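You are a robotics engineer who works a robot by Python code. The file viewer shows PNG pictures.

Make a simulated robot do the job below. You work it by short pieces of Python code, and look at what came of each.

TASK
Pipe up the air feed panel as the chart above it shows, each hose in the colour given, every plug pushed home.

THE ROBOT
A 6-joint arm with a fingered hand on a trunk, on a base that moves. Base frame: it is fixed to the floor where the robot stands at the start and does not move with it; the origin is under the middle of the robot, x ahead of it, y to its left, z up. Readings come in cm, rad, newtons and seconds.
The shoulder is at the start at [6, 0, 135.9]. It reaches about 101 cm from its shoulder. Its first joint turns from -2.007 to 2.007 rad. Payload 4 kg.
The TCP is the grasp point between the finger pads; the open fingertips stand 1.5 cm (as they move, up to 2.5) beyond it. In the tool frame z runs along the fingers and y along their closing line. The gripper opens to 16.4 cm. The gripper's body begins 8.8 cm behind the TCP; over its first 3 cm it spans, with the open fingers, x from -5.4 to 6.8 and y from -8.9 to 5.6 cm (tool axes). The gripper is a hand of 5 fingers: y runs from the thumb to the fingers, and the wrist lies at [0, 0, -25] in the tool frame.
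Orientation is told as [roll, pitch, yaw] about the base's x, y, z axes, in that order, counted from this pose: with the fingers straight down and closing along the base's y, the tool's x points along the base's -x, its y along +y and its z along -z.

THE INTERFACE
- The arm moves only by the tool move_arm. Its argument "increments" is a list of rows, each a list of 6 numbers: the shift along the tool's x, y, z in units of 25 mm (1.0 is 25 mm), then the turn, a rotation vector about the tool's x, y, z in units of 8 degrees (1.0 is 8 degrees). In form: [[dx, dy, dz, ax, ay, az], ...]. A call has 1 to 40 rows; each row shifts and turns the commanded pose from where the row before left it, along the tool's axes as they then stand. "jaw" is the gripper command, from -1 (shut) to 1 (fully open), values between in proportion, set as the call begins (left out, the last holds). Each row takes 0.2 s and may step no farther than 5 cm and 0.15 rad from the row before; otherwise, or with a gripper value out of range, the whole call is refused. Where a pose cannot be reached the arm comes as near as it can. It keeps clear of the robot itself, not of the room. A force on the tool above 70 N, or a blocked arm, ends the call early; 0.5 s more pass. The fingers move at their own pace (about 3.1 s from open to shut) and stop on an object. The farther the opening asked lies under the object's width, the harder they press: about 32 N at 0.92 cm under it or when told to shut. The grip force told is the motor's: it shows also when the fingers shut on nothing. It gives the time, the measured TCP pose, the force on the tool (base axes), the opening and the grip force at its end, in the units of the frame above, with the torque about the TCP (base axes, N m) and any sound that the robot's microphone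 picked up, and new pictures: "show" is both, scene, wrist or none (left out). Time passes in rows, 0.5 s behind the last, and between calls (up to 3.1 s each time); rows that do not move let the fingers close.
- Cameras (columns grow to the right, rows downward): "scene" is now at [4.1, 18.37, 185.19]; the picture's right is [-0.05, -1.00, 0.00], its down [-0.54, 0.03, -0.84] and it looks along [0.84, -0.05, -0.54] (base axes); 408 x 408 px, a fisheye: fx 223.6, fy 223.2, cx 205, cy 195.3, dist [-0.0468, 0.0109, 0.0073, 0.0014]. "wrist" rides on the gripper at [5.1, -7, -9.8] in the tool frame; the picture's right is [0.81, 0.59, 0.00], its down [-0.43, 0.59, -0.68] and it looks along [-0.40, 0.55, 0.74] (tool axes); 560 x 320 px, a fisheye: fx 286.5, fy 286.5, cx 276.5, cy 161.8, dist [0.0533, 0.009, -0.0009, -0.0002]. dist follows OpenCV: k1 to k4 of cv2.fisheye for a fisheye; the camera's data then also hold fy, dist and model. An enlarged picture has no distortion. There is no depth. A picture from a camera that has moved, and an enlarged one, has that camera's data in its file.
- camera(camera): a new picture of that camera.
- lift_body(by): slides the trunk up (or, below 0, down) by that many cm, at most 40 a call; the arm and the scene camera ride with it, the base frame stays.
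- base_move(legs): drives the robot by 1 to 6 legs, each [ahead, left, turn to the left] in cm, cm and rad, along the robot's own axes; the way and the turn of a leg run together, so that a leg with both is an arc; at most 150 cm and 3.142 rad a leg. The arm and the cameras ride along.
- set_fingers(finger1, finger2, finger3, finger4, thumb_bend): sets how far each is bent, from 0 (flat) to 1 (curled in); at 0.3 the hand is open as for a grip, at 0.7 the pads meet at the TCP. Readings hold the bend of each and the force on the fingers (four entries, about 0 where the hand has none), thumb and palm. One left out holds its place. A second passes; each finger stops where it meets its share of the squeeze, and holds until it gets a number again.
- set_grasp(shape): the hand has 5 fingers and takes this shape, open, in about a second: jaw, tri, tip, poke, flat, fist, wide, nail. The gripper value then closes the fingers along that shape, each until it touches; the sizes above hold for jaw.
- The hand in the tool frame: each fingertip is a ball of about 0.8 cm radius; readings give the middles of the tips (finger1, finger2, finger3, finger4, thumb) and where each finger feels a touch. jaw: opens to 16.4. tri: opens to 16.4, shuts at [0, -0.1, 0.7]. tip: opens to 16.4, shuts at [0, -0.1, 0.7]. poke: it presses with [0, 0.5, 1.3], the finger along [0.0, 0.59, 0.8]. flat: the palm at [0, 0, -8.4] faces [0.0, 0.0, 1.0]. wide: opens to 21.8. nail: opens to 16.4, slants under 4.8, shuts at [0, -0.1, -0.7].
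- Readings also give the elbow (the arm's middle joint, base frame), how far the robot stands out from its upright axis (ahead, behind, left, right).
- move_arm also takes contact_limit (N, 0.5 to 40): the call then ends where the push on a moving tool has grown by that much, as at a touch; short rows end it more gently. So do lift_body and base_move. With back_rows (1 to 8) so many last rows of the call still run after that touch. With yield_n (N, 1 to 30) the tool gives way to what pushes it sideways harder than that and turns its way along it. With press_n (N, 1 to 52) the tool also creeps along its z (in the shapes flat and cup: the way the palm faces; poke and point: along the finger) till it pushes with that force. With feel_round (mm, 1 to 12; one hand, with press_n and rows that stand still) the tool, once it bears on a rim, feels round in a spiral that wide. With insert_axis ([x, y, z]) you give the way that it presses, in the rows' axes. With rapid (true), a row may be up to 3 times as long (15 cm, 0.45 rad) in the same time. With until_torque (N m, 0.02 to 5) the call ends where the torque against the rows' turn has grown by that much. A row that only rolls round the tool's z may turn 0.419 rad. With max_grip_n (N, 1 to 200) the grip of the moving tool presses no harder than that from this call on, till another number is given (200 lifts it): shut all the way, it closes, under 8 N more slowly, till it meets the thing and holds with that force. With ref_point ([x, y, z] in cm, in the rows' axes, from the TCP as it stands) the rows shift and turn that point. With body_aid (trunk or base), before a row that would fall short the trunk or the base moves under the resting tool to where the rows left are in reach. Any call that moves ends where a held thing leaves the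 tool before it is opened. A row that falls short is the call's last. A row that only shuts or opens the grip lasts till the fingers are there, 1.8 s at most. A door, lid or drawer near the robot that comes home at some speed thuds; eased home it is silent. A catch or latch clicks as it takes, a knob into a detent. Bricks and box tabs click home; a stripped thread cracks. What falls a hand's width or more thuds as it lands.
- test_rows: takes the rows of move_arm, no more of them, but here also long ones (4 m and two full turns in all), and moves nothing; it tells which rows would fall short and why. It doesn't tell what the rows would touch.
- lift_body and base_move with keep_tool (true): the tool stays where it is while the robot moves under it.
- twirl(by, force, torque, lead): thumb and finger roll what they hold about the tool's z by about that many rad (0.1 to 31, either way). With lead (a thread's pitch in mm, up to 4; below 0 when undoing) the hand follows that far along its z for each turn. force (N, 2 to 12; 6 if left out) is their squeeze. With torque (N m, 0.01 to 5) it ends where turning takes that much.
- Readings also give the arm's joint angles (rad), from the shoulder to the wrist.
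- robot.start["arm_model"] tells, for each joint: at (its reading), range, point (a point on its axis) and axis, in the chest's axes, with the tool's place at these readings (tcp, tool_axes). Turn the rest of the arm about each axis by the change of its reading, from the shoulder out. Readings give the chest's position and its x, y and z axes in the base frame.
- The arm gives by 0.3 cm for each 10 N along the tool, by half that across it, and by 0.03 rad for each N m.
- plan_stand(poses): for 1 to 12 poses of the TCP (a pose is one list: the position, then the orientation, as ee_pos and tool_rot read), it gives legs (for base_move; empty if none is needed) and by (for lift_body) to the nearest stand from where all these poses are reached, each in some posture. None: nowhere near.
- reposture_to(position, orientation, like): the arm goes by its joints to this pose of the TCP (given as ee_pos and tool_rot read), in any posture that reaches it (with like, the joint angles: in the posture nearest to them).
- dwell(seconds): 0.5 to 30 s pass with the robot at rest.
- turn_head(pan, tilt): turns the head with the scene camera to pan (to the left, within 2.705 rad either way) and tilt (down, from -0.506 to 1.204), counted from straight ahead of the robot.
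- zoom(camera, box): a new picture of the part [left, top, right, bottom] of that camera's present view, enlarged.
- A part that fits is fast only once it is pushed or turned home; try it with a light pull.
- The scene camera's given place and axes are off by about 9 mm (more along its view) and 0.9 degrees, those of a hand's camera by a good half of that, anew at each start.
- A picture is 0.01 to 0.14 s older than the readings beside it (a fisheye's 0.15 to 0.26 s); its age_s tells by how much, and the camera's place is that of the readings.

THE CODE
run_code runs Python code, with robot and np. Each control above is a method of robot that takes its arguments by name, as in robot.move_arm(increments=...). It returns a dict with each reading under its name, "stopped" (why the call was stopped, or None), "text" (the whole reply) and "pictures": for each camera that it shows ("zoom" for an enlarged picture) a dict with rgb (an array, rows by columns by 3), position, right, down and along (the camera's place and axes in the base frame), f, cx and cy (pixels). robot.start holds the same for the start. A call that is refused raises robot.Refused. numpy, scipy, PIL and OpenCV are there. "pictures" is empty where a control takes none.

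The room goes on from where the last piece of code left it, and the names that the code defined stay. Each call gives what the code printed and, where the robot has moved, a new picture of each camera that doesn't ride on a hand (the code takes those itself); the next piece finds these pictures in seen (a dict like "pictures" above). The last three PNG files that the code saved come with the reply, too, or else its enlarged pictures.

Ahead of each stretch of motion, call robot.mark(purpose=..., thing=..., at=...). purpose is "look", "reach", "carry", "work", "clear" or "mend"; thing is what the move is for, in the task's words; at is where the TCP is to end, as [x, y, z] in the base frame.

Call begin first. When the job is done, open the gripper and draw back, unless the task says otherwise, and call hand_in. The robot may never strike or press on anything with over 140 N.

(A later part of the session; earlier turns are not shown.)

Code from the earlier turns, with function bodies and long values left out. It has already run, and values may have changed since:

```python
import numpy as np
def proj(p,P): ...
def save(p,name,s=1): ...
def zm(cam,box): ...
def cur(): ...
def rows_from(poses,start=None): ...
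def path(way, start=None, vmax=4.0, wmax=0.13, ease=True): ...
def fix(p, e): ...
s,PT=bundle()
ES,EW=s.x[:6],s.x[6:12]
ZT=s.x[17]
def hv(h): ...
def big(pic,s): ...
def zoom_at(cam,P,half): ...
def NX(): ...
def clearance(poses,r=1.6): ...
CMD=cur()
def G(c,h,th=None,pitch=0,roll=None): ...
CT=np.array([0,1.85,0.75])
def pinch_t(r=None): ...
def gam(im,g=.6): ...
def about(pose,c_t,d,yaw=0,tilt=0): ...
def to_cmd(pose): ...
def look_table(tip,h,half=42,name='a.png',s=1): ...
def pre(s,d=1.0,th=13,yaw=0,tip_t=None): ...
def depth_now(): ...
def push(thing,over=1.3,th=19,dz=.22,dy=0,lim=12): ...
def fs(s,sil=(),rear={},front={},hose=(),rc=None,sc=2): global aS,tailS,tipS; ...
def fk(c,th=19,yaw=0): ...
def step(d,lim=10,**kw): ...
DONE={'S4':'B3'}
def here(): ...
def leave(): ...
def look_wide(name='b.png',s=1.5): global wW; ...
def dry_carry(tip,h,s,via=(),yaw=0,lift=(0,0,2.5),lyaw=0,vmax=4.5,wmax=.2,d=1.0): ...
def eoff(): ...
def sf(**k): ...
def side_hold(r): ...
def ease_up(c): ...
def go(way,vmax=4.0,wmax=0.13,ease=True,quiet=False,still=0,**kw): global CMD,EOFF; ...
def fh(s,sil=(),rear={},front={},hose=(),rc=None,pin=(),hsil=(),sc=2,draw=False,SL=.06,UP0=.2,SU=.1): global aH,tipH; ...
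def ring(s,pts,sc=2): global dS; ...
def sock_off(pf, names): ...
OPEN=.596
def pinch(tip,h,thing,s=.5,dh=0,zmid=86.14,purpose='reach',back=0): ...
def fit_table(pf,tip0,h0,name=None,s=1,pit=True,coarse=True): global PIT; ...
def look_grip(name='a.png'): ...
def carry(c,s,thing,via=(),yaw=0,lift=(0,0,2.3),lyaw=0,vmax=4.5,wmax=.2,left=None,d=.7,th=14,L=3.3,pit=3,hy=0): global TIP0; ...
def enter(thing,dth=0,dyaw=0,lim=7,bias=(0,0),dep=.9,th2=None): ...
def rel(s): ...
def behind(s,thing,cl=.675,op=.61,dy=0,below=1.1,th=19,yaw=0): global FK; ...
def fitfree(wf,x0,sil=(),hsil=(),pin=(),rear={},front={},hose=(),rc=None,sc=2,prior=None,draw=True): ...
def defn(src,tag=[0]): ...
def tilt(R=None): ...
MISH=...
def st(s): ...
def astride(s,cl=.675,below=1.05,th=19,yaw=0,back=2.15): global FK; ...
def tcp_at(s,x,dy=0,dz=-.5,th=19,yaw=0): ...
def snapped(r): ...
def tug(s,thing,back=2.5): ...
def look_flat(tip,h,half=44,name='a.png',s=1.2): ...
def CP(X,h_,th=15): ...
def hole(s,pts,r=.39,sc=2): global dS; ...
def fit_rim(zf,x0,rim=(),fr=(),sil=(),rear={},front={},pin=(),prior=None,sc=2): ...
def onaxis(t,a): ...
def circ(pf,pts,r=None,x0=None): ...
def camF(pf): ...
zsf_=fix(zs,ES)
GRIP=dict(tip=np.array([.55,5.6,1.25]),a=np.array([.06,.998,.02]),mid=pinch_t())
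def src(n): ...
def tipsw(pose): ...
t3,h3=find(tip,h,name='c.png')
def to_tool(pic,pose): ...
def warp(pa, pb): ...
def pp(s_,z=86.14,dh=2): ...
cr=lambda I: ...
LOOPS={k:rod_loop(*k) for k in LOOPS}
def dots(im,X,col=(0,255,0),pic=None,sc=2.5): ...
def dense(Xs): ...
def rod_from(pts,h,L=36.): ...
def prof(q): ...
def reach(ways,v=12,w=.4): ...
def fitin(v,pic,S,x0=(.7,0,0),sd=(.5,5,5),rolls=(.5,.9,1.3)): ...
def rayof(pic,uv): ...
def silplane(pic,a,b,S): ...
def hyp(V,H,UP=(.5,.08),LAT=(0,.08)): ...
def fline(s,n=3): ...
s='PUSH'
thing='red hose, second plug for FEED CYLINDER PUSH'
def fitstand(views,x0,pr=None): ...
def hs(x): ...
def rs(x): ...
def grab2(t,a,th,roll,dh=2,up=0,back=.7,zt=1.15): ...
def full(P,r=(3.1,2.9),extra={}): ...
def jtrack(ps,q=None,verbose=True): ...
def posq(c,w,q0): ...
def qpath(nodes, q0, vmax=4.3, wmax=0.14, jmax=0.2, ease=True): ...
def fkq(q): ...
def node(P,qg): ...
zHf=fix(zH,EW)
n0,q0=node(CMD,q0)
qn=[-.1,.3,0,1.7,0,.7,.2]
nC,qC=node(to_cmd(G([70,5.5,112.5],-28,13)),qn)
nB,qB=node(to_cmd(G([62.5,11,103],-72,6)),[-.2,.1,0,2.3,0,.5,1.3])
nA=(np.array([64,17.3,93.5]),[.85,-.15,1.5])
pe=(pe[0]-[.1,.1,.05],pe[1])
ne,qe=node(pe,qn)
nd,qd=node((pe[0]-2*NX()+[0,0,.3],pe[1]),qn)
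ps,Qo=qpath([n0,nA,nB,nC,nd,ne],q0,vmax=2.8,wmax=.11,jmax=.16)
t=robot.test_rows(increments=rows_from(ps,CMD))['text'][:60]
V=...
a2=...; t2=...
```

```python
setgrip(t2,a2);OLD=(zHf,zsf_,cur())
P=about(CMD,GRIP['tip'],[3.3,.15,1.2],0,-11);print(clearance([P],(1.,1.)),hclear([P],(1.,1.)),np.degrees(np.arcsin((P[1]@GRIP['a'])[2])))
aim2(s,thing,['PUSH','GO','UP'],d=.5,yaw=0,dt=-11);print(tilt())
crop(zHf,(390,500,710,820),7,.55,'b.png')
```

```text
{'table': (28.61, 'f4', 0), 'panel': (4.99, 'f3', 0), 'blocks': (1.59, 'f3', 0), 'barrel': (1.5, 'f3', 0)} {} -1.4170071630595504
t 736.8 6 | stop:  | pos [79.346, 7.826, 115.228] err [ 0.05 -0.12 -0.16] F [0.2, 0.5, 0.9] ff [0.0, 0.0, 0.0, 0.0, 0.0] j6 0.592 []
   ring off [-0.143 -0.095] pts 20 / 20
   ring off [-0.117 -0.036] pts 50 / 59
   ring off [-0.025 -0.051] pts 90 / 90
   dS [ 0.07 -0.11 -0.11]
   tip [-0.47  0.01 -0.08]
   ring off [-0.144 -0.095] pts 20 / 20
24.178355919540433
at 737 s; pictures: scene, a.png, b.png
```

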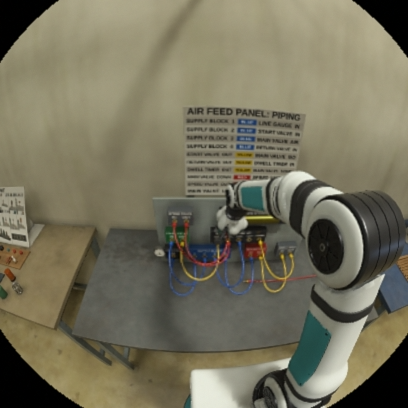

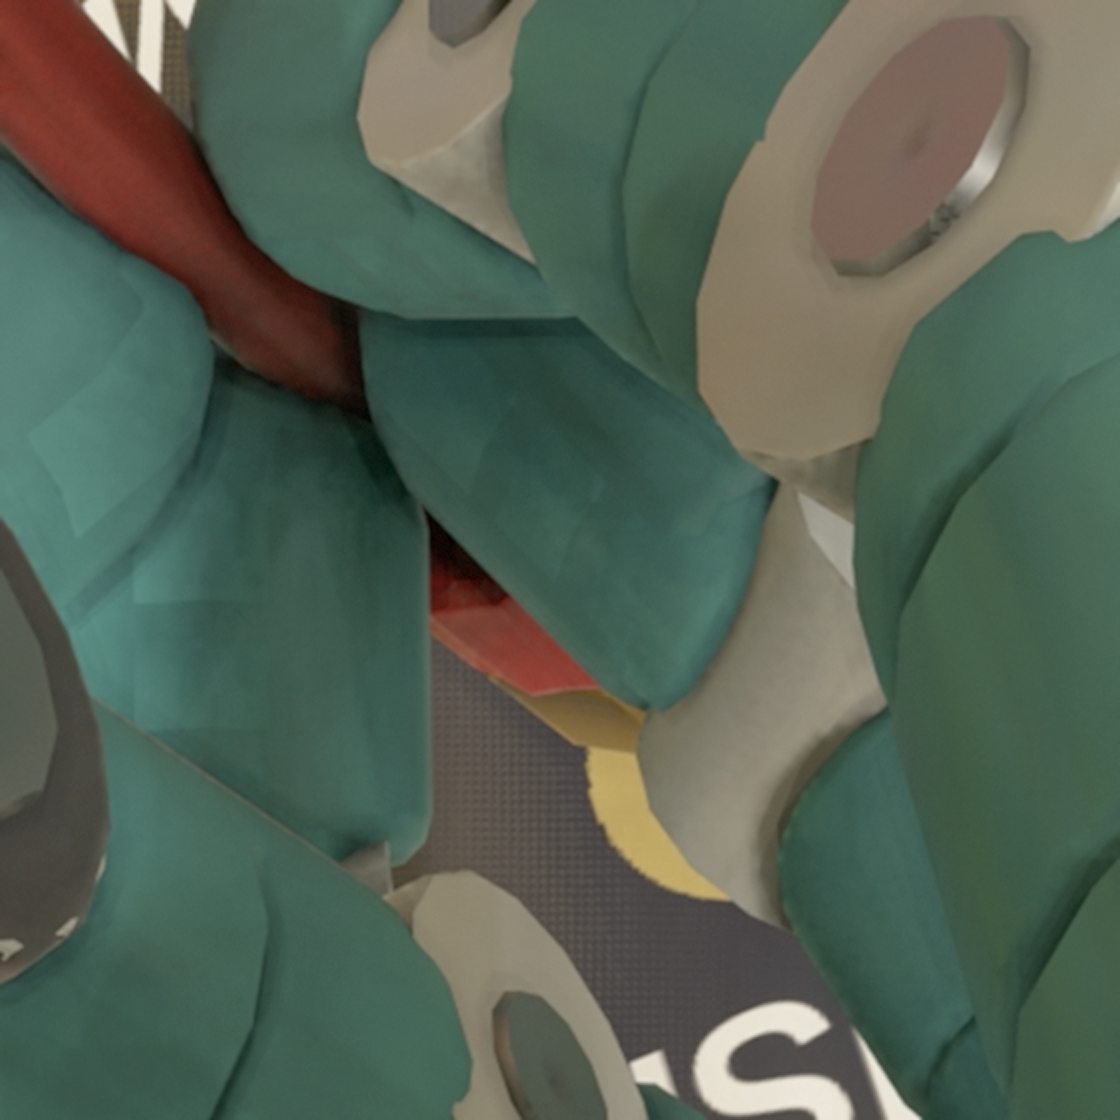

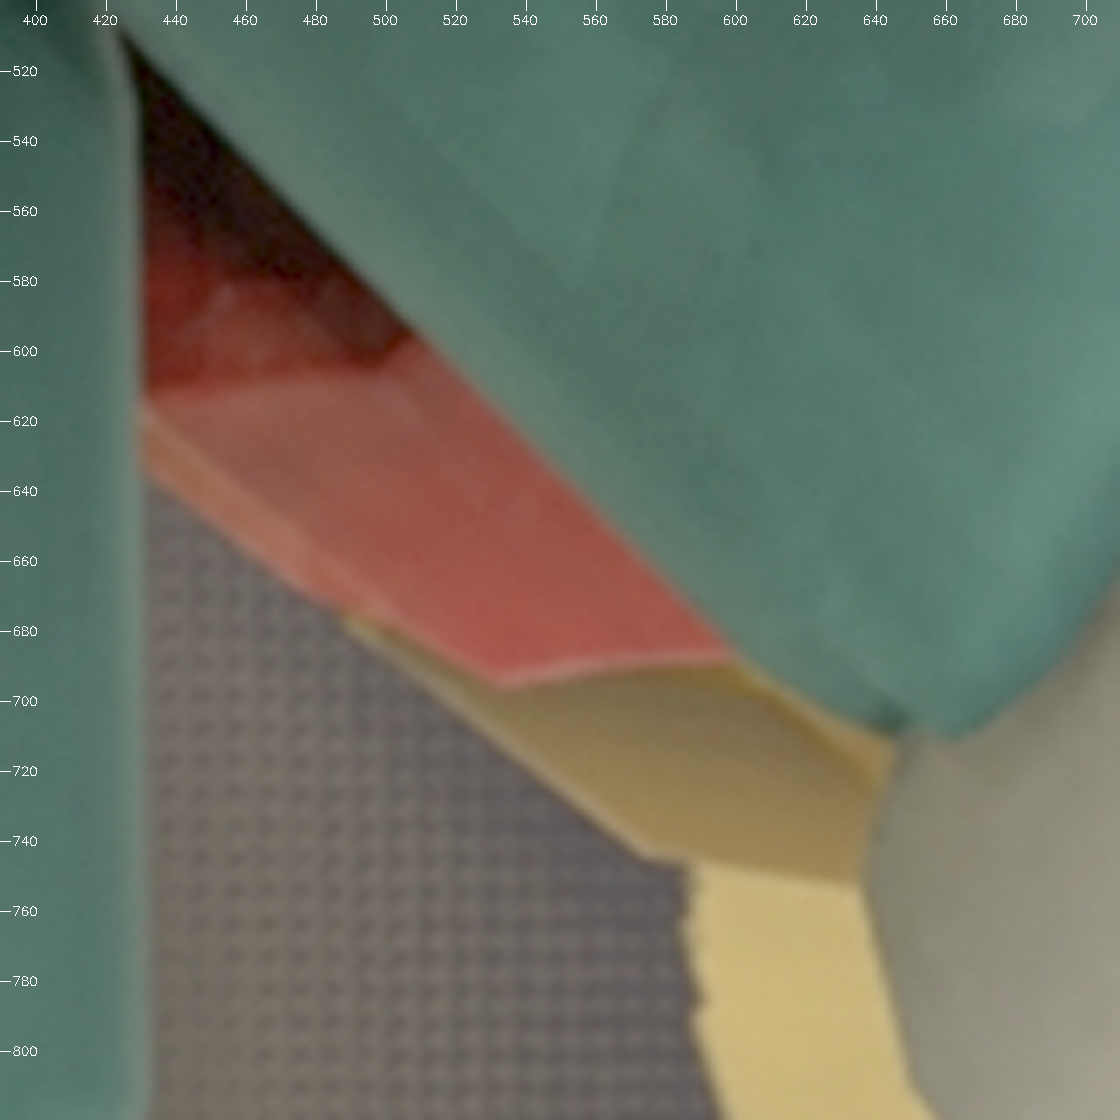

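```python
V=dict(sil=[(433,636),(458,655),(482,673)],rim=[(434,613),(465,607),(496,606),(509,598)],fr=[(500,677),(533,696),(565,691),(598,688)],hsil=[(500,689),(535,716),(568,741),(600,748),(630,752)],front={1:(574,745)},rear={1:(487,679)},hose=[(60,100),(150,195),(240,295),(320,355)])
t_,a_=wfit(V,[],yaw=(-7,3),rp=(-26,2),UP=(.12,.06),LAT=(.03,.07),s=s);setgrip(t_,a_)
e=tipnow(s)
if np.abs(e[1:]).max()<.3: q=feed(s,thing,gain=.85,dep=.78);socks(s,['PUSH','GO','UP']);print(rel(s))
```

```text
tip [ 85.87   7.66 114.42] head -1.3 (in hand -7.2) pitch -2.3 L 5.33 lat 0.03 up 0.13 rms 0.54 sd [0.13 0.06 0.08 0.68 0.63] k [ 0.017 -0.    -0.004 -0.    -0.003  0.002  0.   ] shift [0. 0. 0. 0.]
   tip in tool [-0.69  5.59  3.4 ] rel pitch -26.5 [-0.4  -0.01 -0.15]
t 738.9 7 | stop: stopped in row 7: the force on the tool changed by as much as was aske | pos [80.433, 7.923, 115.588] err [0. 0. 0.] F [-2.9, -1.3, -0.2] ff [0.0, 0.1, 0.0, 0.0, 0.0] j6 0.607 []
   tips [[0.87, 0.77, 0.98], [-0.94, 0.79, 0.78]] touch [0, 0] bend [0.67, 0.67] rel [-4.77  0.3   0.53] tcp -5.77 th 24.2
   ring off [0.04  0.021] pts 19 / 21
   tip by fingers [0.55 0.01 0.21]
   ring off [0.039 0.021] pts 19 / 22
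   ring off [0.01  0.061] pts 47 / 63
   ring off [0.11  0.109] pts 90 / 90
   dS [ 0.1   0.01 -0.02]
[-4.79  0.18  0.44]
at 739 s; pictures: scene, a.png
```

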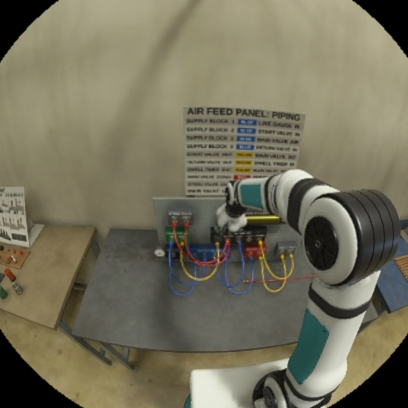

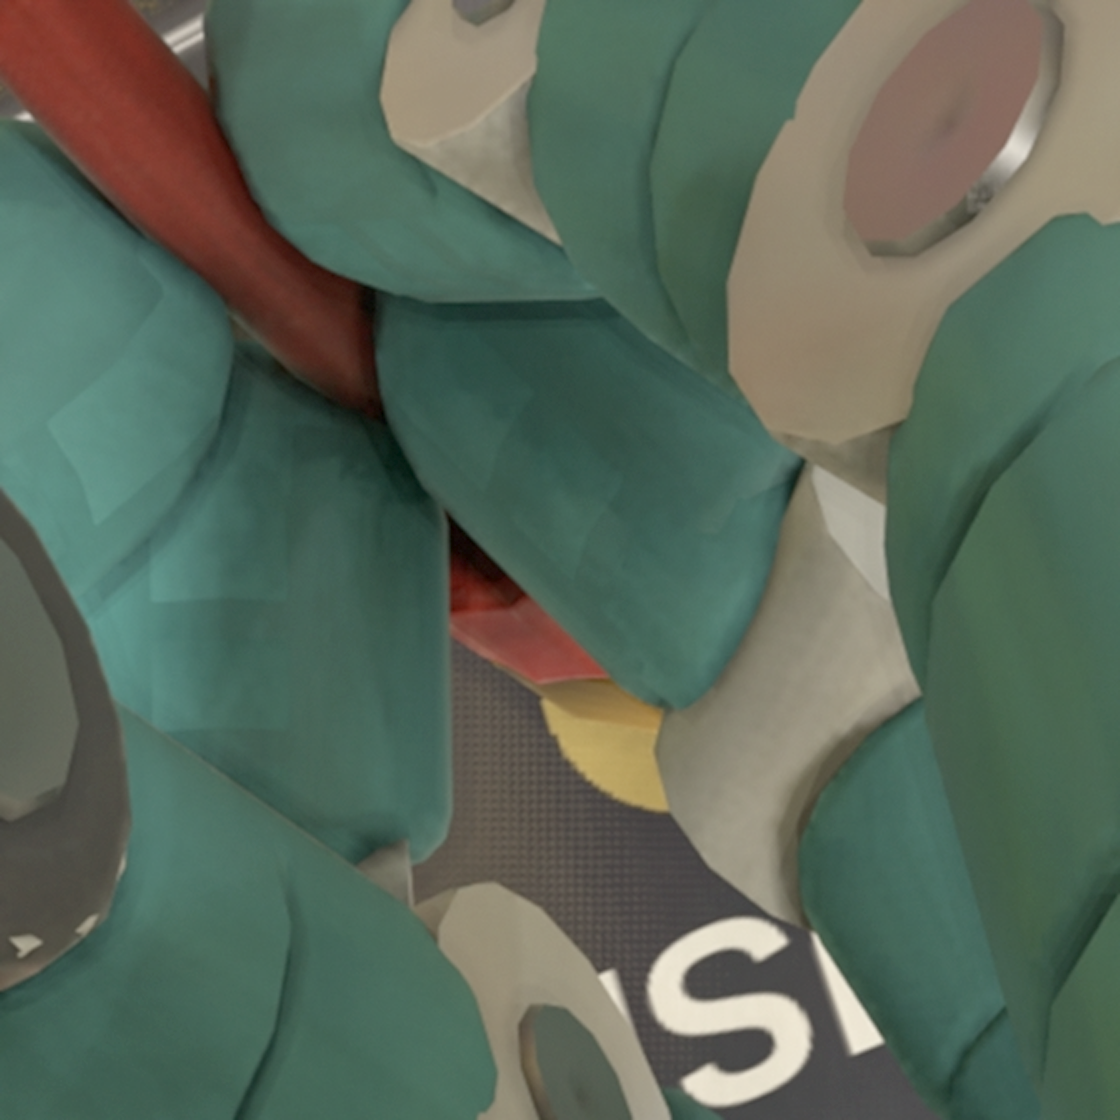

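```python
ok=hhome(s,thing,y=.05,z=.12,fw=1.9,lim=17,yaw=-2.5)
```

```text
{'table': (28.5, 'f1', 0), 'panel': (5.21, 'f3', 0), 'blocks': (1.81, 'f3', 0), 'barrel': (1.55, 'f3', 0)}
t 740.6 6 | stop:  | pos [81.911, 7.761, 115.152] err [-0.42 -0.03 -0.12] F [-15.0, -1.1, -0.3] ff [0.0, 0.0, 6.6, 0.0, 0.1] j6 0.621 ['heard: snap']
   tips [[1.01, 0.42, 0.69], [-0.61, 0.42, 0.42]] touch [None, [-0.32, 0.89, 0.95]] bend [0.69, 0.71] rel [-3.78  0.19  0.15] tcp -4.29 th 24.0
   snapped True
at 741 s; pictures: scene
```

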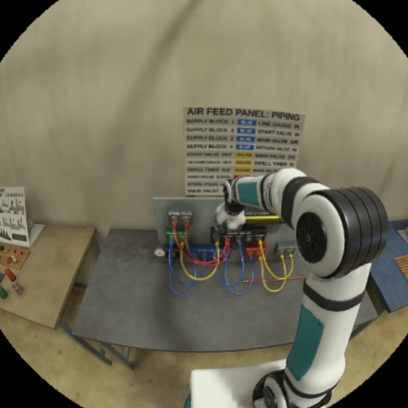

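```python
Fx=hout(s,thing,to=-5.8,side=.6);DONE[s]=dict(snap=True,pull=Fx);print(Fx)
zs3=zm('scene',(160,200,330,370));zsf3=fix(zs3,ES);save(gam(big(zs3,2.6),.8),'b.png')
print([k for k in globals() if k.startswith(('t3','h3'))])
```

```text
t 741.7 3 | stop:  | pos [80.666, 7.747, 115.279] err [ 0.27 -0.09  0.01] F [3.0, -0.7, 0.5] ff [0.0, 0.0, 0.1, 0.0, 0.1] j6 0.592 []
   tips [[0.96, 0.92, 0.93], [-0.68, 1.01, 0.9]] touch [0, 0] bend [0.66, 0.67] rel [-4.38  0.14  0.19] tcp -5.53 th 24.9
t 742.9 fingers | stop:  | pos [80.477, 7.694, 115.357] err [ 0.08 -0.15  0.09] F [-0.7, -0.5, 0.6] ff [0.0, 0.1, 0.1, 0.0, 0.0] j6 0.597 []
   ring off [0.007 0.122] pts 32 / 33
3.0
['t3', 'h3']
at 743 s; pictures: scene, a.png, b.png
```

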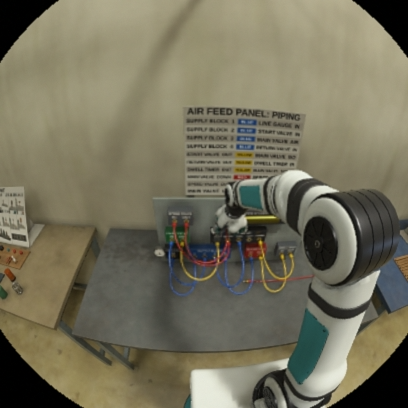

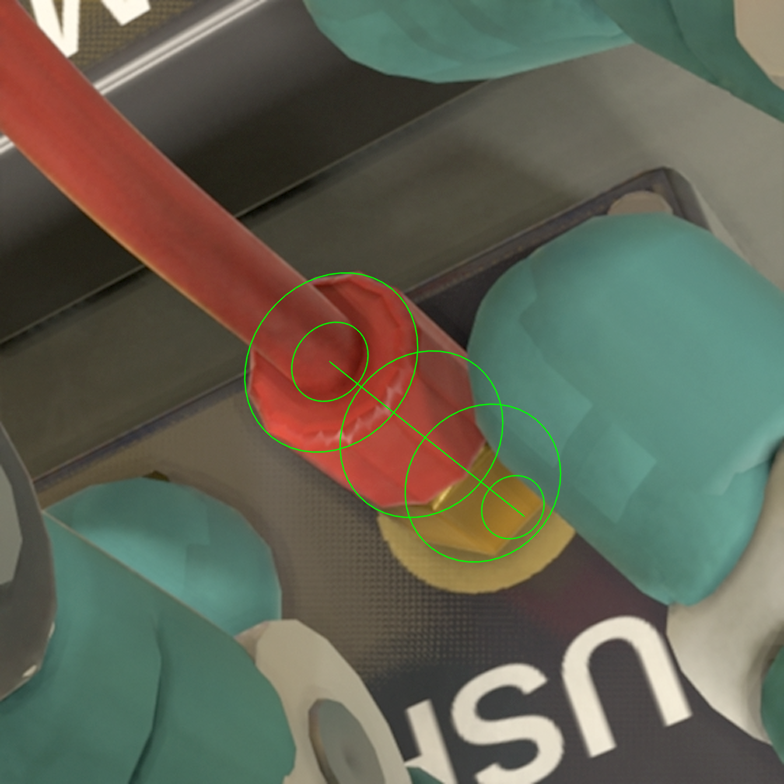

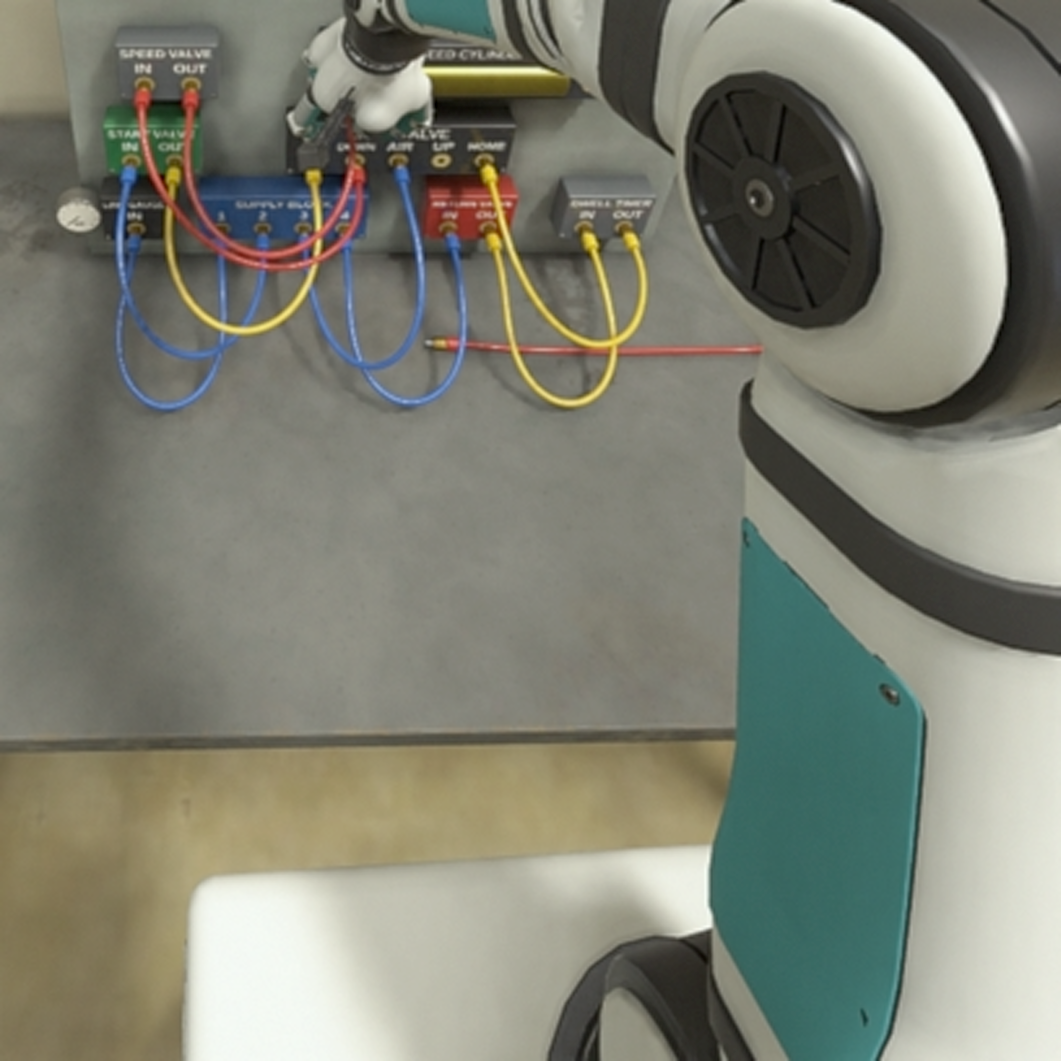

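```python
import glob,os
w0=HP['w'];HP['w']=5.6e-4
for k in [('DTin','RVout'),('HOME','DTout'),('SPout','PUSH')]: LOOPS[k]=rod_loop(*k)
HP['w']=w0
OBS3=dense(list(LOOPS.values()))
def simR3(wy):
    lg=[];s1=rod_run(rod_flat([74.9,-42.3,86.4,-90]),wy,log=lg);ds=[]
    for X in lg:
        Y=dense([X]);ds.append(np.linalg.norm(Y[:,None]-OBS3[None],axis=2).min())
    ds=np.array(ds);rod_rep(s1);print('   dist to loops along way',np.round(ds[::6],1).tolist(),'min %.1f'%ds[:-6].min(),'free-tip minx %.1f'%min(X[-1,0] for X in lg),'max tip z %.1f'%max(X[-1,2] for X in lg));return s1,lg
W=dict(A=[(68,-50,92,-100),(56,-50,103,-95),(52,-36,113,-40),(58,-14,112,15),(70,-4,107,8),(81,-3.4,104.3,0)],
       B=[(68,-52,92,-100),(56,-52,103,-100),(50,-38,116,-40),(54,-12,114,30),(68,-3,107,12),(81,-3.4,104.3,0)],
       C=[(66,-50,93,-100),(55,-46,106,-80),(54,-30,118,-10),(60,-10,114,30),(70,-3,107,10),(81,-3.4,104.3,0)])
SIM={}
for k,wy in W.items(): print(k);SIM[k]=simR3(wy)
print(sorted(glob.glob('*zoom.png'))[-3:],os.getcwd())
```

```text
A
   free tip [ 62.5 -25.4  85.7] h -108 pitch 1 minx 62.5
   dist to loops along way [5.2, 5.2, 4.8, 4.4, 4.4, 4.6, 5.9, 7.0, 7.0, 7.1, 7.1, 7.1, 7.0, 4.7] min 4.4 free-tip minx 62.5 max tip z 85.8
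B
   free tip [ 60.  -26.8  85.6] h -118 pitch -2 minx 60.0
   dist to loops along way [5.2, 5.2, 4.9, 4.7, 5.0, 5.7, 8.1, 12.6, 12.8, 12.8, 12.9, 12.9, 12.0, 9.7, 5.6, 2.0] min 4.7 free-tip minx 59.9 max tip z 85.8
C
   free tip [ 58.5 -24.5  85.7] h -119 pitch -1 minx 58.5
   dist to loops along way [5.2, 5.1, 4.7, 4.2, 4.0, 4.2, 5.4, 9.4, 10.3, 10.3, 10.3, 10.2, 8.7, 5.1] min 4.0 free-tip minx 58.5 max tip z 85.7
[] /workdir/runs/start0
at 743 s; pictures: none, as the robot has not moved
```

```python
TH,SIDE=1.5,2.9
W=dict(C=W['C'],D=[(65,-49,93,-105),(52,-42,106,-80),(50,-24,118,-5),(57,-6,114,30),(70,-2,107,10),(81,-3.4,104.3,0)],
       E=[(65,-49,93,-105),(53,-42,106,-80),(52,-24,117,-10),(60,-8,112,20),(71,-3.4,106.5,6),(81,-3.4,104.3,0)],
       F=[(64,-48,93,-108),(51,-39,106,-75),(50,-20,118,-5),(60,-6,113,18),(71,-3.4,106.5,6),(81,-3.4,104.3,0)])
for k,wy in W.items():
    print(k);SIM[k]=simR3(wy);T_,X_=SIM[k][0][:2];a=T_[-1].copy();a[2]=0;a/=np.linalg.norm(a)
    P=grab2(np.r_[X_[-1,:2],ZT],a,1.5,0);print('   ',hclear([P],(3.1,2.9)))
```

```text
C
   free tip [ 58.5 -24.5  85.7] h -119 pitch -1 minx 58.5
   dist to loops along way [5.2, 5.1, 4.7, 4.2, 4.0, 4.2, 5.4, 9.4, 10.3, 10.3, 10.3, 10.2, 8.7, 5.1] min 4.0 free-tip minx 58.5 max tip z 85.7
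    {('DTin', 'RVout'): (1.7, 'f1', 0), ('HOME', 'DTout'): (0.1, 'cam', 0)}
D
   free tip [ 54.7 -21.6  85.6] h -131 pitch -1 minx 54.7
   dist to loops along way [5.1, 5.1, 4.7, 4.0, 3.5, 3.5, 4.3, 7.8, 12.0, 12.0, 12.0, 12.0, 12.0, 6.5, 4.4] min 3.5 free-tip minx 54.7 max tip z 85.8
    {('DTin', 'RVout'): (3.9, 'f1', 0), ('HOME', 'DTout'): (1.0, 'cam', 0)}
E
   free tip [ 57.2 -21.6  85.7] h -125 pitch 1 minx 57.2
   dist to loops along way [5.1, 5.1, 4.7, 4.0, 3.5, 3.4, 3.8, 6.6, 8.7, 8.7, 8.6, 8.7, 7.1, 4.6] min 3.4 free-tip minx 57.2 max tip z 85.7
    {('DTin', 'RVout'): (1.8, 'f1', 0), ('HOME', 'DTout'): (-0.4, 'cam', 0)}
F
   free tip [ 54.1 -19.4  85.7] h -136 pitch -0 minx 54.1
   dist to loops along way [5.1, 5.1, 4.6, 3.8, 3.2, 3.1, 3.4, 6.2, 11.1, 11.2, 11.1, 11.1, 9.0, 5.2] min 3.1 free-tip minx 54.1 max tip z 85.8
    {('HOME', 'DTout'): (0.9, 'cam', 0)}
at 743 s; pictures: none, as the robot has not moved
```

```python
s='UP';thing='red hose, first plug for MAIN VALVE UP';print(h3)
tip,h=np.array([74.9,-47.0,ZT]),-90.;t0,a0=tip.copy(),hv(h);p,R=here()
way=[(p+[-1.5,0,3.6],R),G([73,-10,117],-20,18),G([73,-35,104],-68,10),grab(t0,a0,5,2.4)]
ps=path([to_cmd(w) for w in way],CMD,4.6,.148);print(len(ps),hclear(ps[1:],(3.1,2.9)),clearance(ps,(3.1,2.9)));Q=jtrack(ps)
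print(robot.test_rows(increments=rows_from(ps+[to_cmd(pp(-.7))],CMD))['text'][:60])
```

```text
84.89302746843221
16 {('SPout', 'PUSH'): (3.5, 'f1', 0)} {'table': (2.26, 'f1', 15), 'panel': (5.67, 'f3', 0), 'blocks': (2.27, 'f3', 0), 'barrel': (2.87, 'f3', 0)}
  end [ 0.61  1.04  1.23 -0.1   0.81  0.99] min|j5| 0.60 max step [0.09 0.13 0.11 0.03 0.05 0.1 ] margin 0.37
every row is in reach
fingertips at the last pose, as now be
at 743 s; pictures: scene
```

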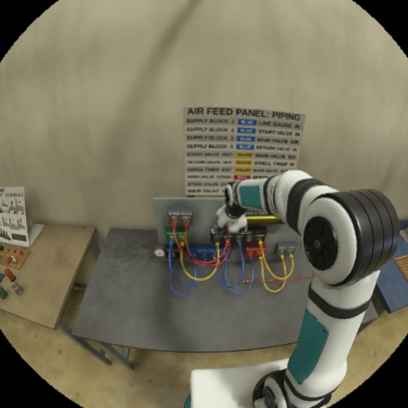

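```python
robot.mark(purpose='reach',thing=thing,at=[float(x) for x in pp(-.7,86.1)[0]])
r=go([to_cmd(w) for w in way],4.6,.148,still=2)
t1,h1=look_table(tip,h);t1,h1=look_flat(np.r_[t1[:2],ZT],h1,name='b.png');print(tip,h,t1,h1)
zs2=zoom_at('scene',tip,17);save(gam(big(zs2,2),.8),'c.png')
```

```text
t 747.2 18 | stop:  | pos [74.768, -39.774, 88.832] err [ 0.02  0.24 -0.21] F [-0.3, 0.3, -0.2] ff [0.1, 0.1, 0.0, 0.0, 0.0] j6 0.808 []
   table plug [ 74.69 -46.76  85.71] h -93.6 pitch -2.6 fill 0.99
   table plug [ 74.71 -46.82  85.75] h -92.8 pitch 0.0 fill 0.98
[ 74.9   -47.     85.754] -90.0 [ 74.708 -46.825  85.754] -92.77622514485975
at 747 s; pictures: scene, a.png, b.png, c.png
```

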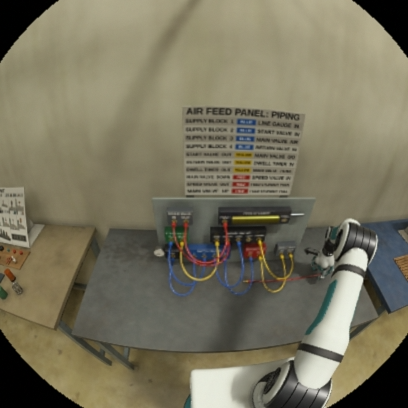

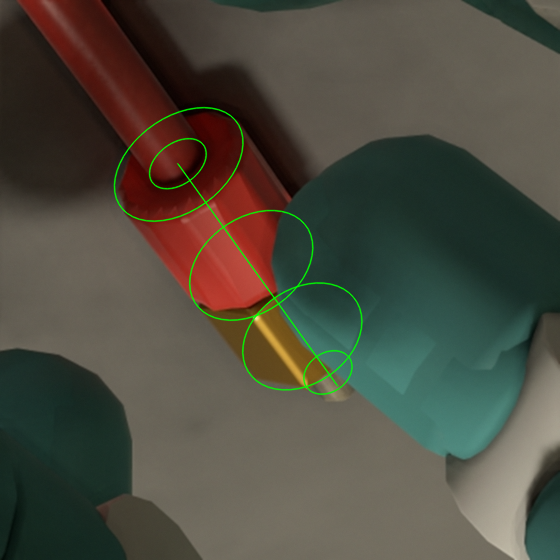

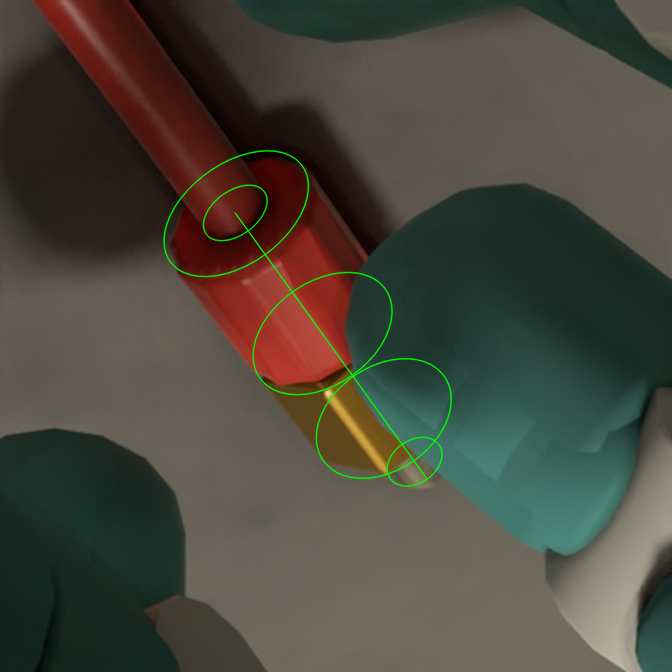

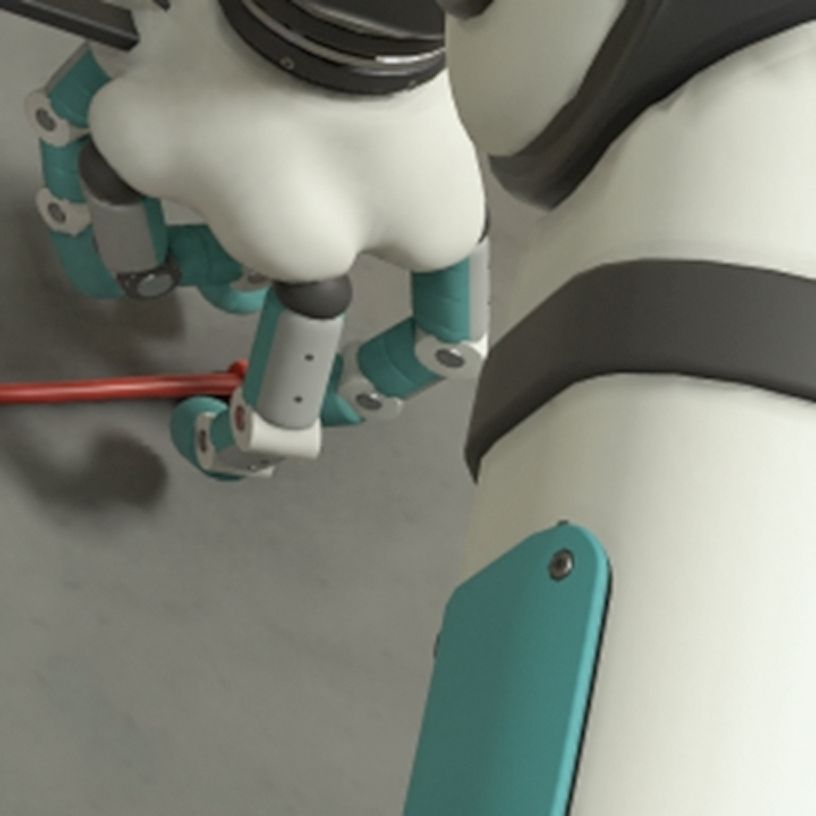

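```python
c,tip,h=down2(.25*tip+.75*t1,-92.5,thing,s=-.65,dh=1,zmid=86.1);print(c)
```

```text
t 748.4 5 | stop:  | pos [75.164, -40.104, 86.553] err [ 0.2   0.31 -0.31] F [0.4, -0.2, -0.4] ff [0.1, 0.0, 0.1, 0.0, 0.0] j6 0.857 []
   table plug [ 74.75 -46.69  85.75] h -92.4 pitch 0.0 fill 0.97
   along/lat [ 0.09 -0.17] centre [ 75.12 -41.97  85.85]
   dz 0.18
t 749.7 fingers | stop:  | pos [75.139, -40.189, 86.893] err [0.18 0.23 0.03] F [-1.2, -0.8, 3.9] ff [0.0, 0.8, 2.7, 0.0, 0.0] j6 0.857 []
   tips [[0.88, 0.73, 0.89], [-0.83, 0.81, 0.92]] pinch z 86.01
True
at 750 s; pictures: scene, c.png
```

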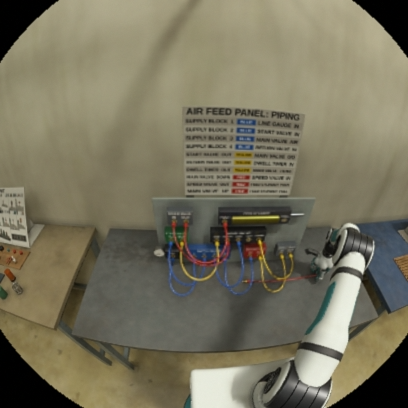

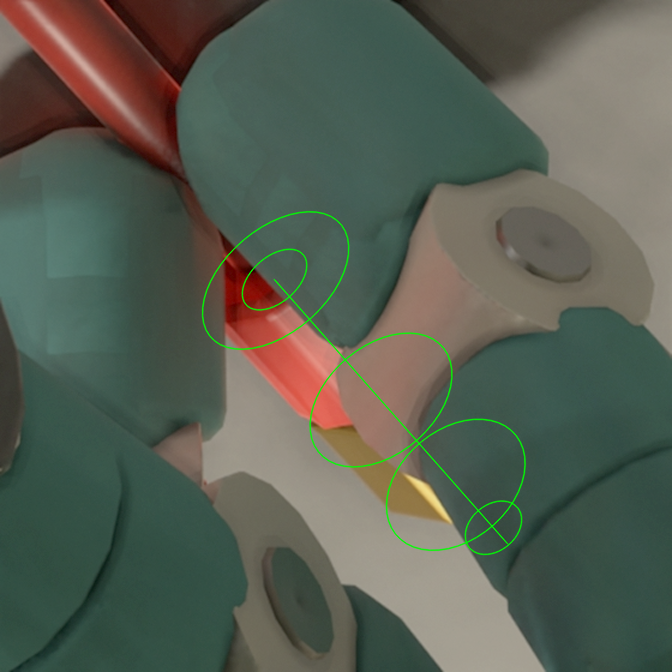

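```python
if lift1(s,thing,(0,0,1.9),0,fs=((.25,0),(.5,.3),(.78,.7),(1,1))): sides2()
TH=12
crop(zHf,(320,500,720,900),5,.6,'c.png')
```

```text
t 750.7 5 | stop: stopped in row 3: the held thing left the tool; the commanded pose is  | pos [75.264, -40.144, 86.912] err [0. 0. 0.] F [-0.1, 0.1, -0.2] ff [0.1, 0.0, 0.0, 0.0, 0.0] j6 0.862 []
t 751.7 4 | stop:  | pos [74.85, -40.42, 88.816] err [-0.11 -0.    0.06] F [0.1, 0.1, 0.0] ff [0.0, 0.1, 0.0, 0.0, 0.0] j6 0.881 []
   tips [[2.64, -0.93, 0.68], [0.82, 0.4, 0.91], [-0.77, 0.43, 0.94], [-2.72, -0.88, 0.66]]
t 752.7 fingers | stop:  | pos [74.856, -40.43, 88.796] err [-0.1  -0.01  0.04] F [-0.3, -0.1, -0.2] ff [0.0, 0.0, 0.0, 0.0, 0.1] j6 0.881 []
    [0.67, 0.67, 0.67, 0.72, 1.0] [[1.15, -0.6, 0.9], [0.85, 0.64, 0.98], [-0.75, 0.61, 1.0], [-0.32, -0.39, 0.4]]
at 753 s; pictures: scene, a.png, b.png, c.png
```

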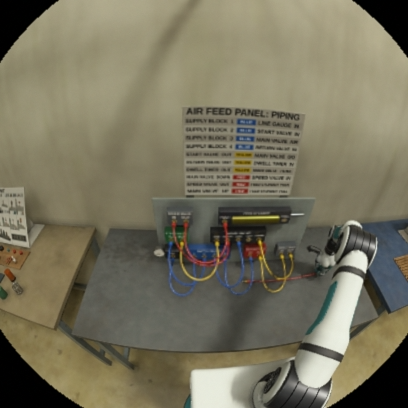

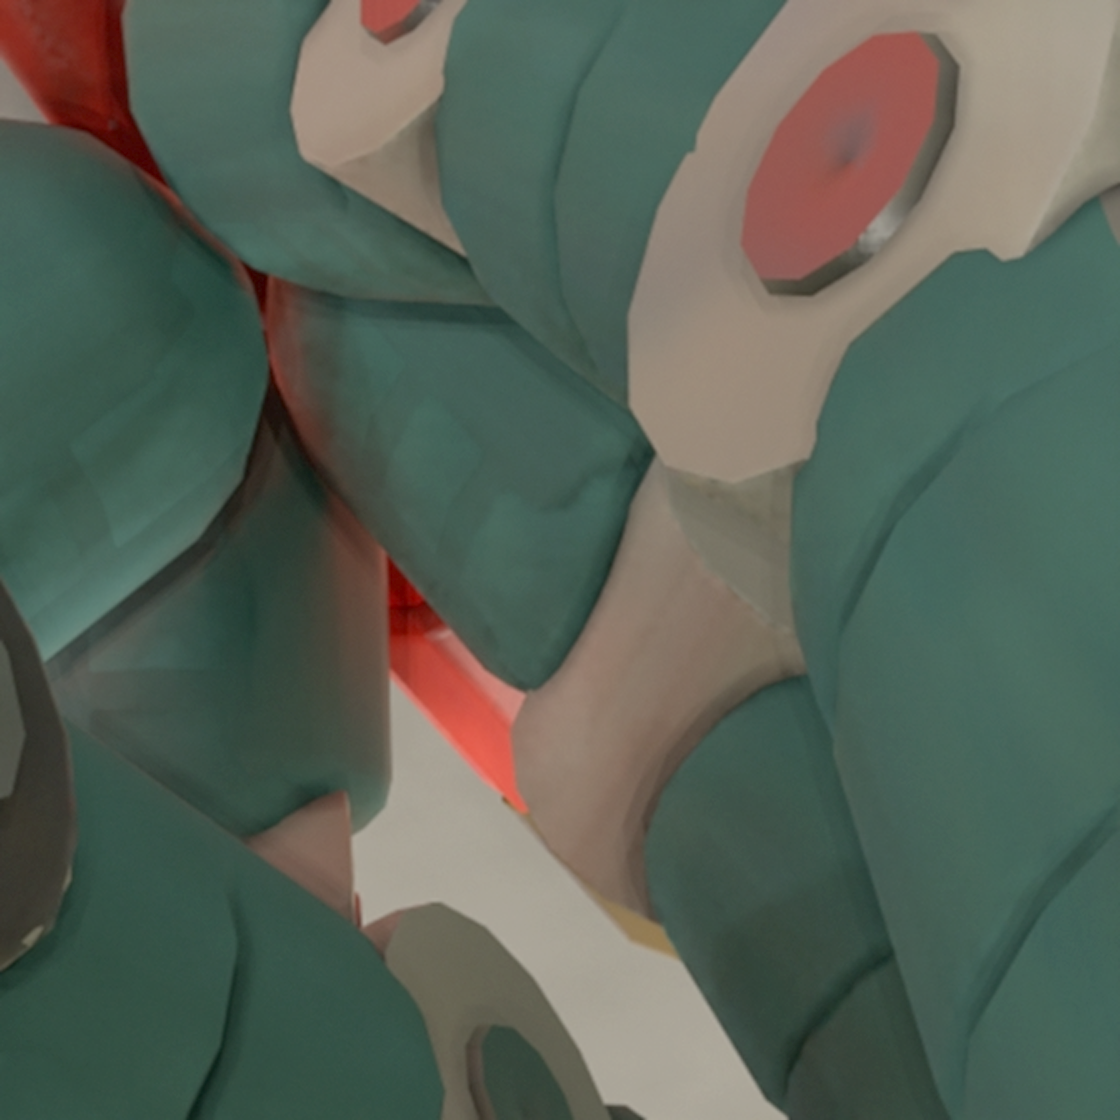

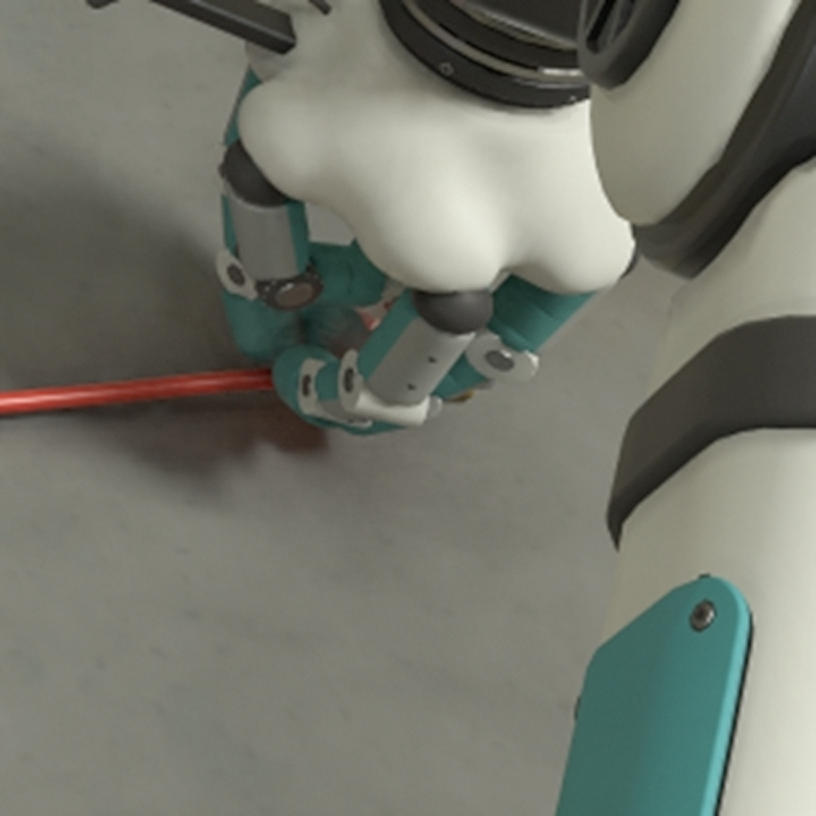

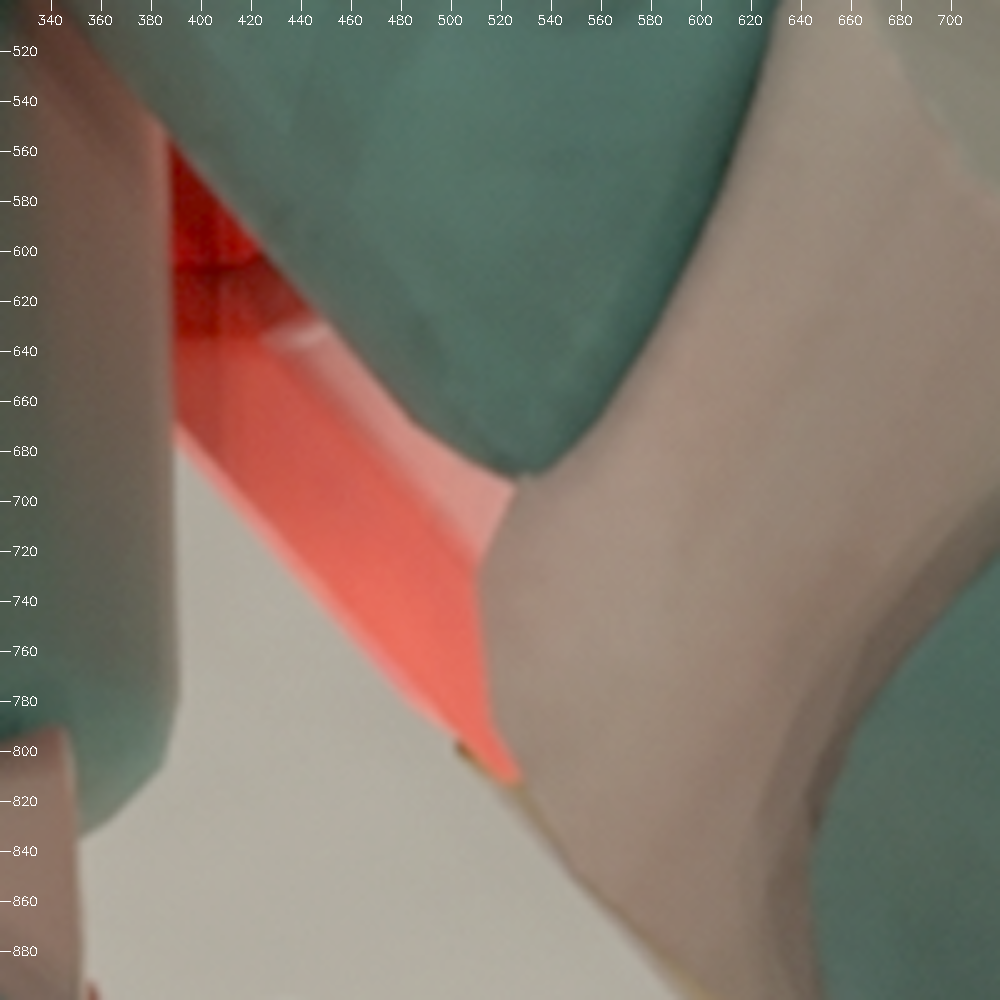

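```python
MISH.append('R3: weak first grip, set down 2 cm and regripped')
TH=1.5;p,R=cur();c=p+R@CT;print(np.round(c,2))
robot.mark(purpose='mend',thing=thing,at=[float(x) for x in p+[0,0,86.2-c[2]]])
sf(finger1=.6,finger4=.6)
r=go([(CMD[0]+[0,0,86.25-c[2]],CMD[1])],vmax=.9,ease=True)
sf(finger2=OPEN,finger3=OPEN)
t1,h1,e=offs(tip,h,-.65);print(t1,h1,e,CMD[0]+eoff()+CMD[1]@CT)
```

```text
[ 74.8  -42.3   88.09]
t 754.3 fingers | stop:  | pos [74.856, -40.43, 88.796] err [-0.1  -0.01  0.04] F [0.1, -0.5, 0.1] ff [0.0, 0.1, 0.0, 0.0, 0.1] j6 0.881 []
t 755.4 4 | stop:  | pos [74.822, -40.409, 86.974] err [-0.14  0.01  0.05] F [-0.9, -0.4, -0.1] ff [0.1, 0.0, 0.0, 0.1, 0.0] j6 0.862 []
t 756.7 fingers | stop:  | pos [74.831, -40.424, 87.011] err [-0.13 -0.01  0.09] F [-0.9, 0.2, 0.3] ff [0.1, 0.0, 0.0, 0.0, 0.0] j6 0.862 []
   table plug [ 74.56 -46.86  85.75] h -92.4 pitch 0.0 fill 0.97
   along/lat [-0.06 -0.02] centre [ 74.77 -42.29  86.31]
[ 74.557 -46.863  85.754] -92.39321533795541 [-0.022  0.058  0.   ] [ 74.792 -42.292  86.273]
at 757 s; pictures: scene, c.png
```

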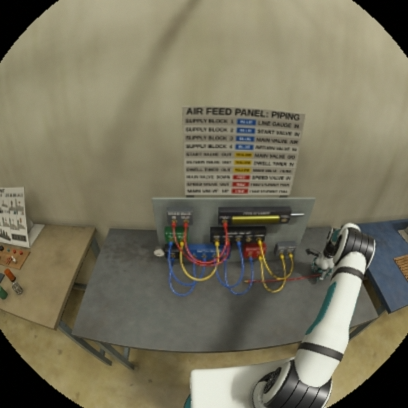

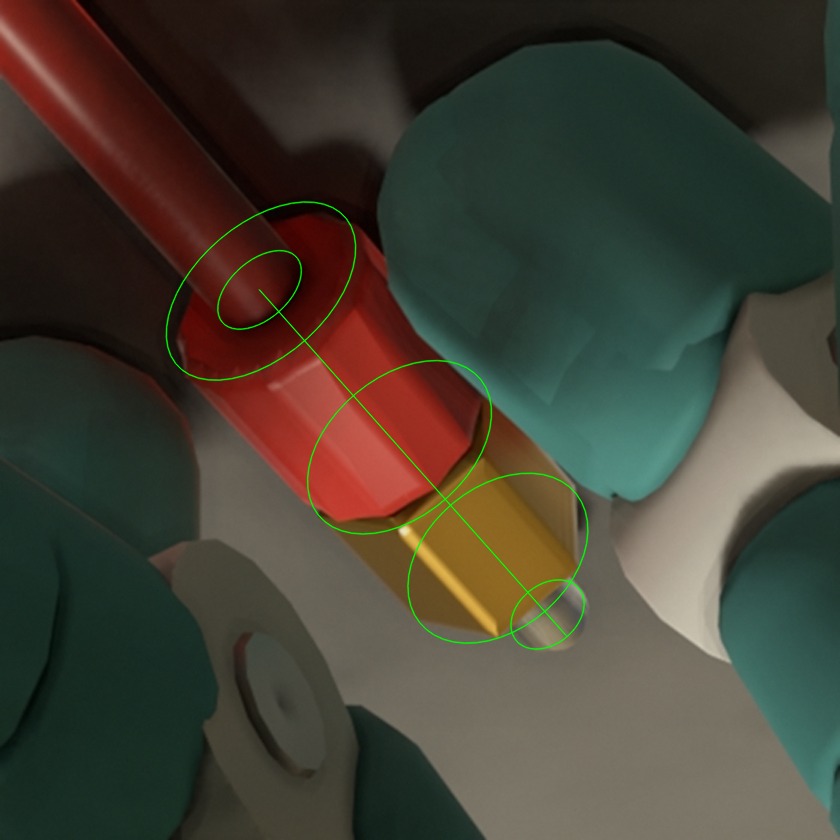

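```python
r=run([(CMD[0]+[0,0,-.1],CMD[1])],1);tip,h=t1,h1;print(close2(tip,h))
```

```text
t 757.3 2 | stop:  | pos [74.841, -40.364, 86.951] err [-0.12  0.05  0.13] F [-0.5, -0.1, -0.7] ff [0.0, 0.0, 0.0, 0.0, 0.1] j6 0.86 []
t 758.3 fingers | stop:  | pos [74.841, -40.374, 86.981] err [-0.12  0.04  0.16] F [0.4, -0.8, 0.1] ff [0.0, 0.0, 0.0, 0.0, 0.0] j6 0.86 []
   tips [[0.9, 1.02, 0.96], [-0.95, 0.99, 0.89]] pinch z 86.08
True
at 758 s; pictures: scene, c.png
```

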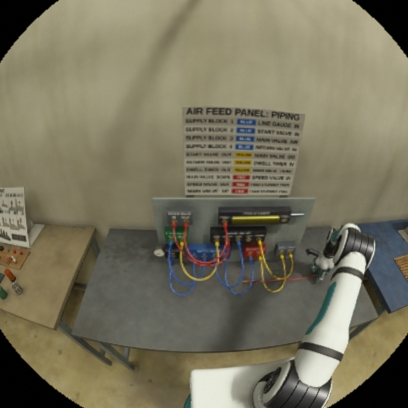

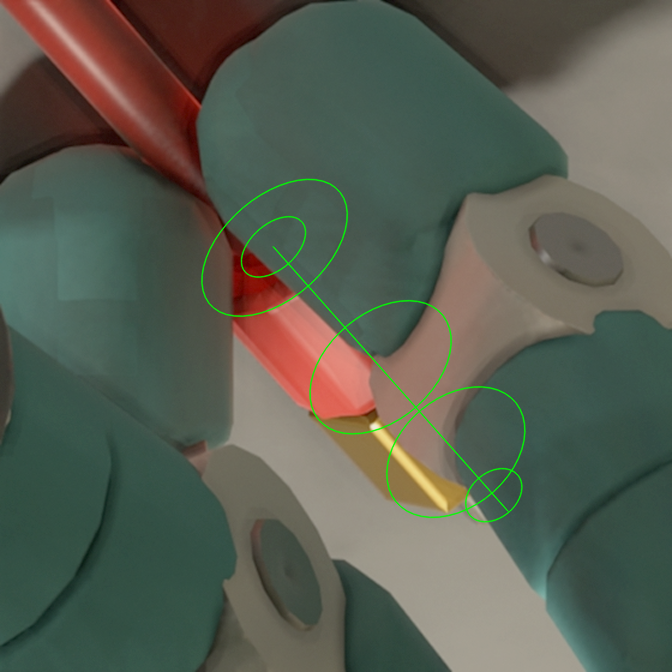

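```python
robot.mark(purpose='carry',thing=thing,at=[float(x) for x in PT[s]-6*NX()])
pt=pinch_t();ps=[about(CMD,pt,[0,0,2.6*f],0,-12.5*g) for f,g in((.18,0),(.4,.2),(.65,.55),(.88,.85),(1,1))]
r=run(ps,1);print(r['fingertips'][:4],tilt())
if not r['stopped'] and width()>1.55: sides2();crop(zHf,(320,500,720,900),5,.6,'c.png')
TH=12
```

```text
t 760.0 6 | stop:  | pos [74.829, -40.321, 89.293] err [-0.13 -0.07  0.12] F [-0.1, 1.4, 0.5] ff [0.0, 0.1, 0.0, 0.1, 0.0] j6 0.71 []
[[2.64, -0.91, 0.67], [0.91, 0.68, 0.8], [-0.95, 0.7, 0.81], [-2.77, -0.89, 0.54]] 14.037401517165456
t 760.9 fingers | stop:  | pos [74.829, -40.311, 89.278] err [-0.13 -0.06  0.1 ] F [-0.2, 0.1, -0.7] ff [0.0, 0.0, 0.1, 0.0, 0.1] j6 0.71 []
    [0.68, 0.67, 0.67, 0.72, 1.0] [[0.98, -0.33, 0.84], [0.93, 0.92, 0.93], [-0.91, 0.82, 0.85], [-0.5, -0.22, 0.44]]
at 761 s; pictures: scene, a.png, b.png, c.png
```

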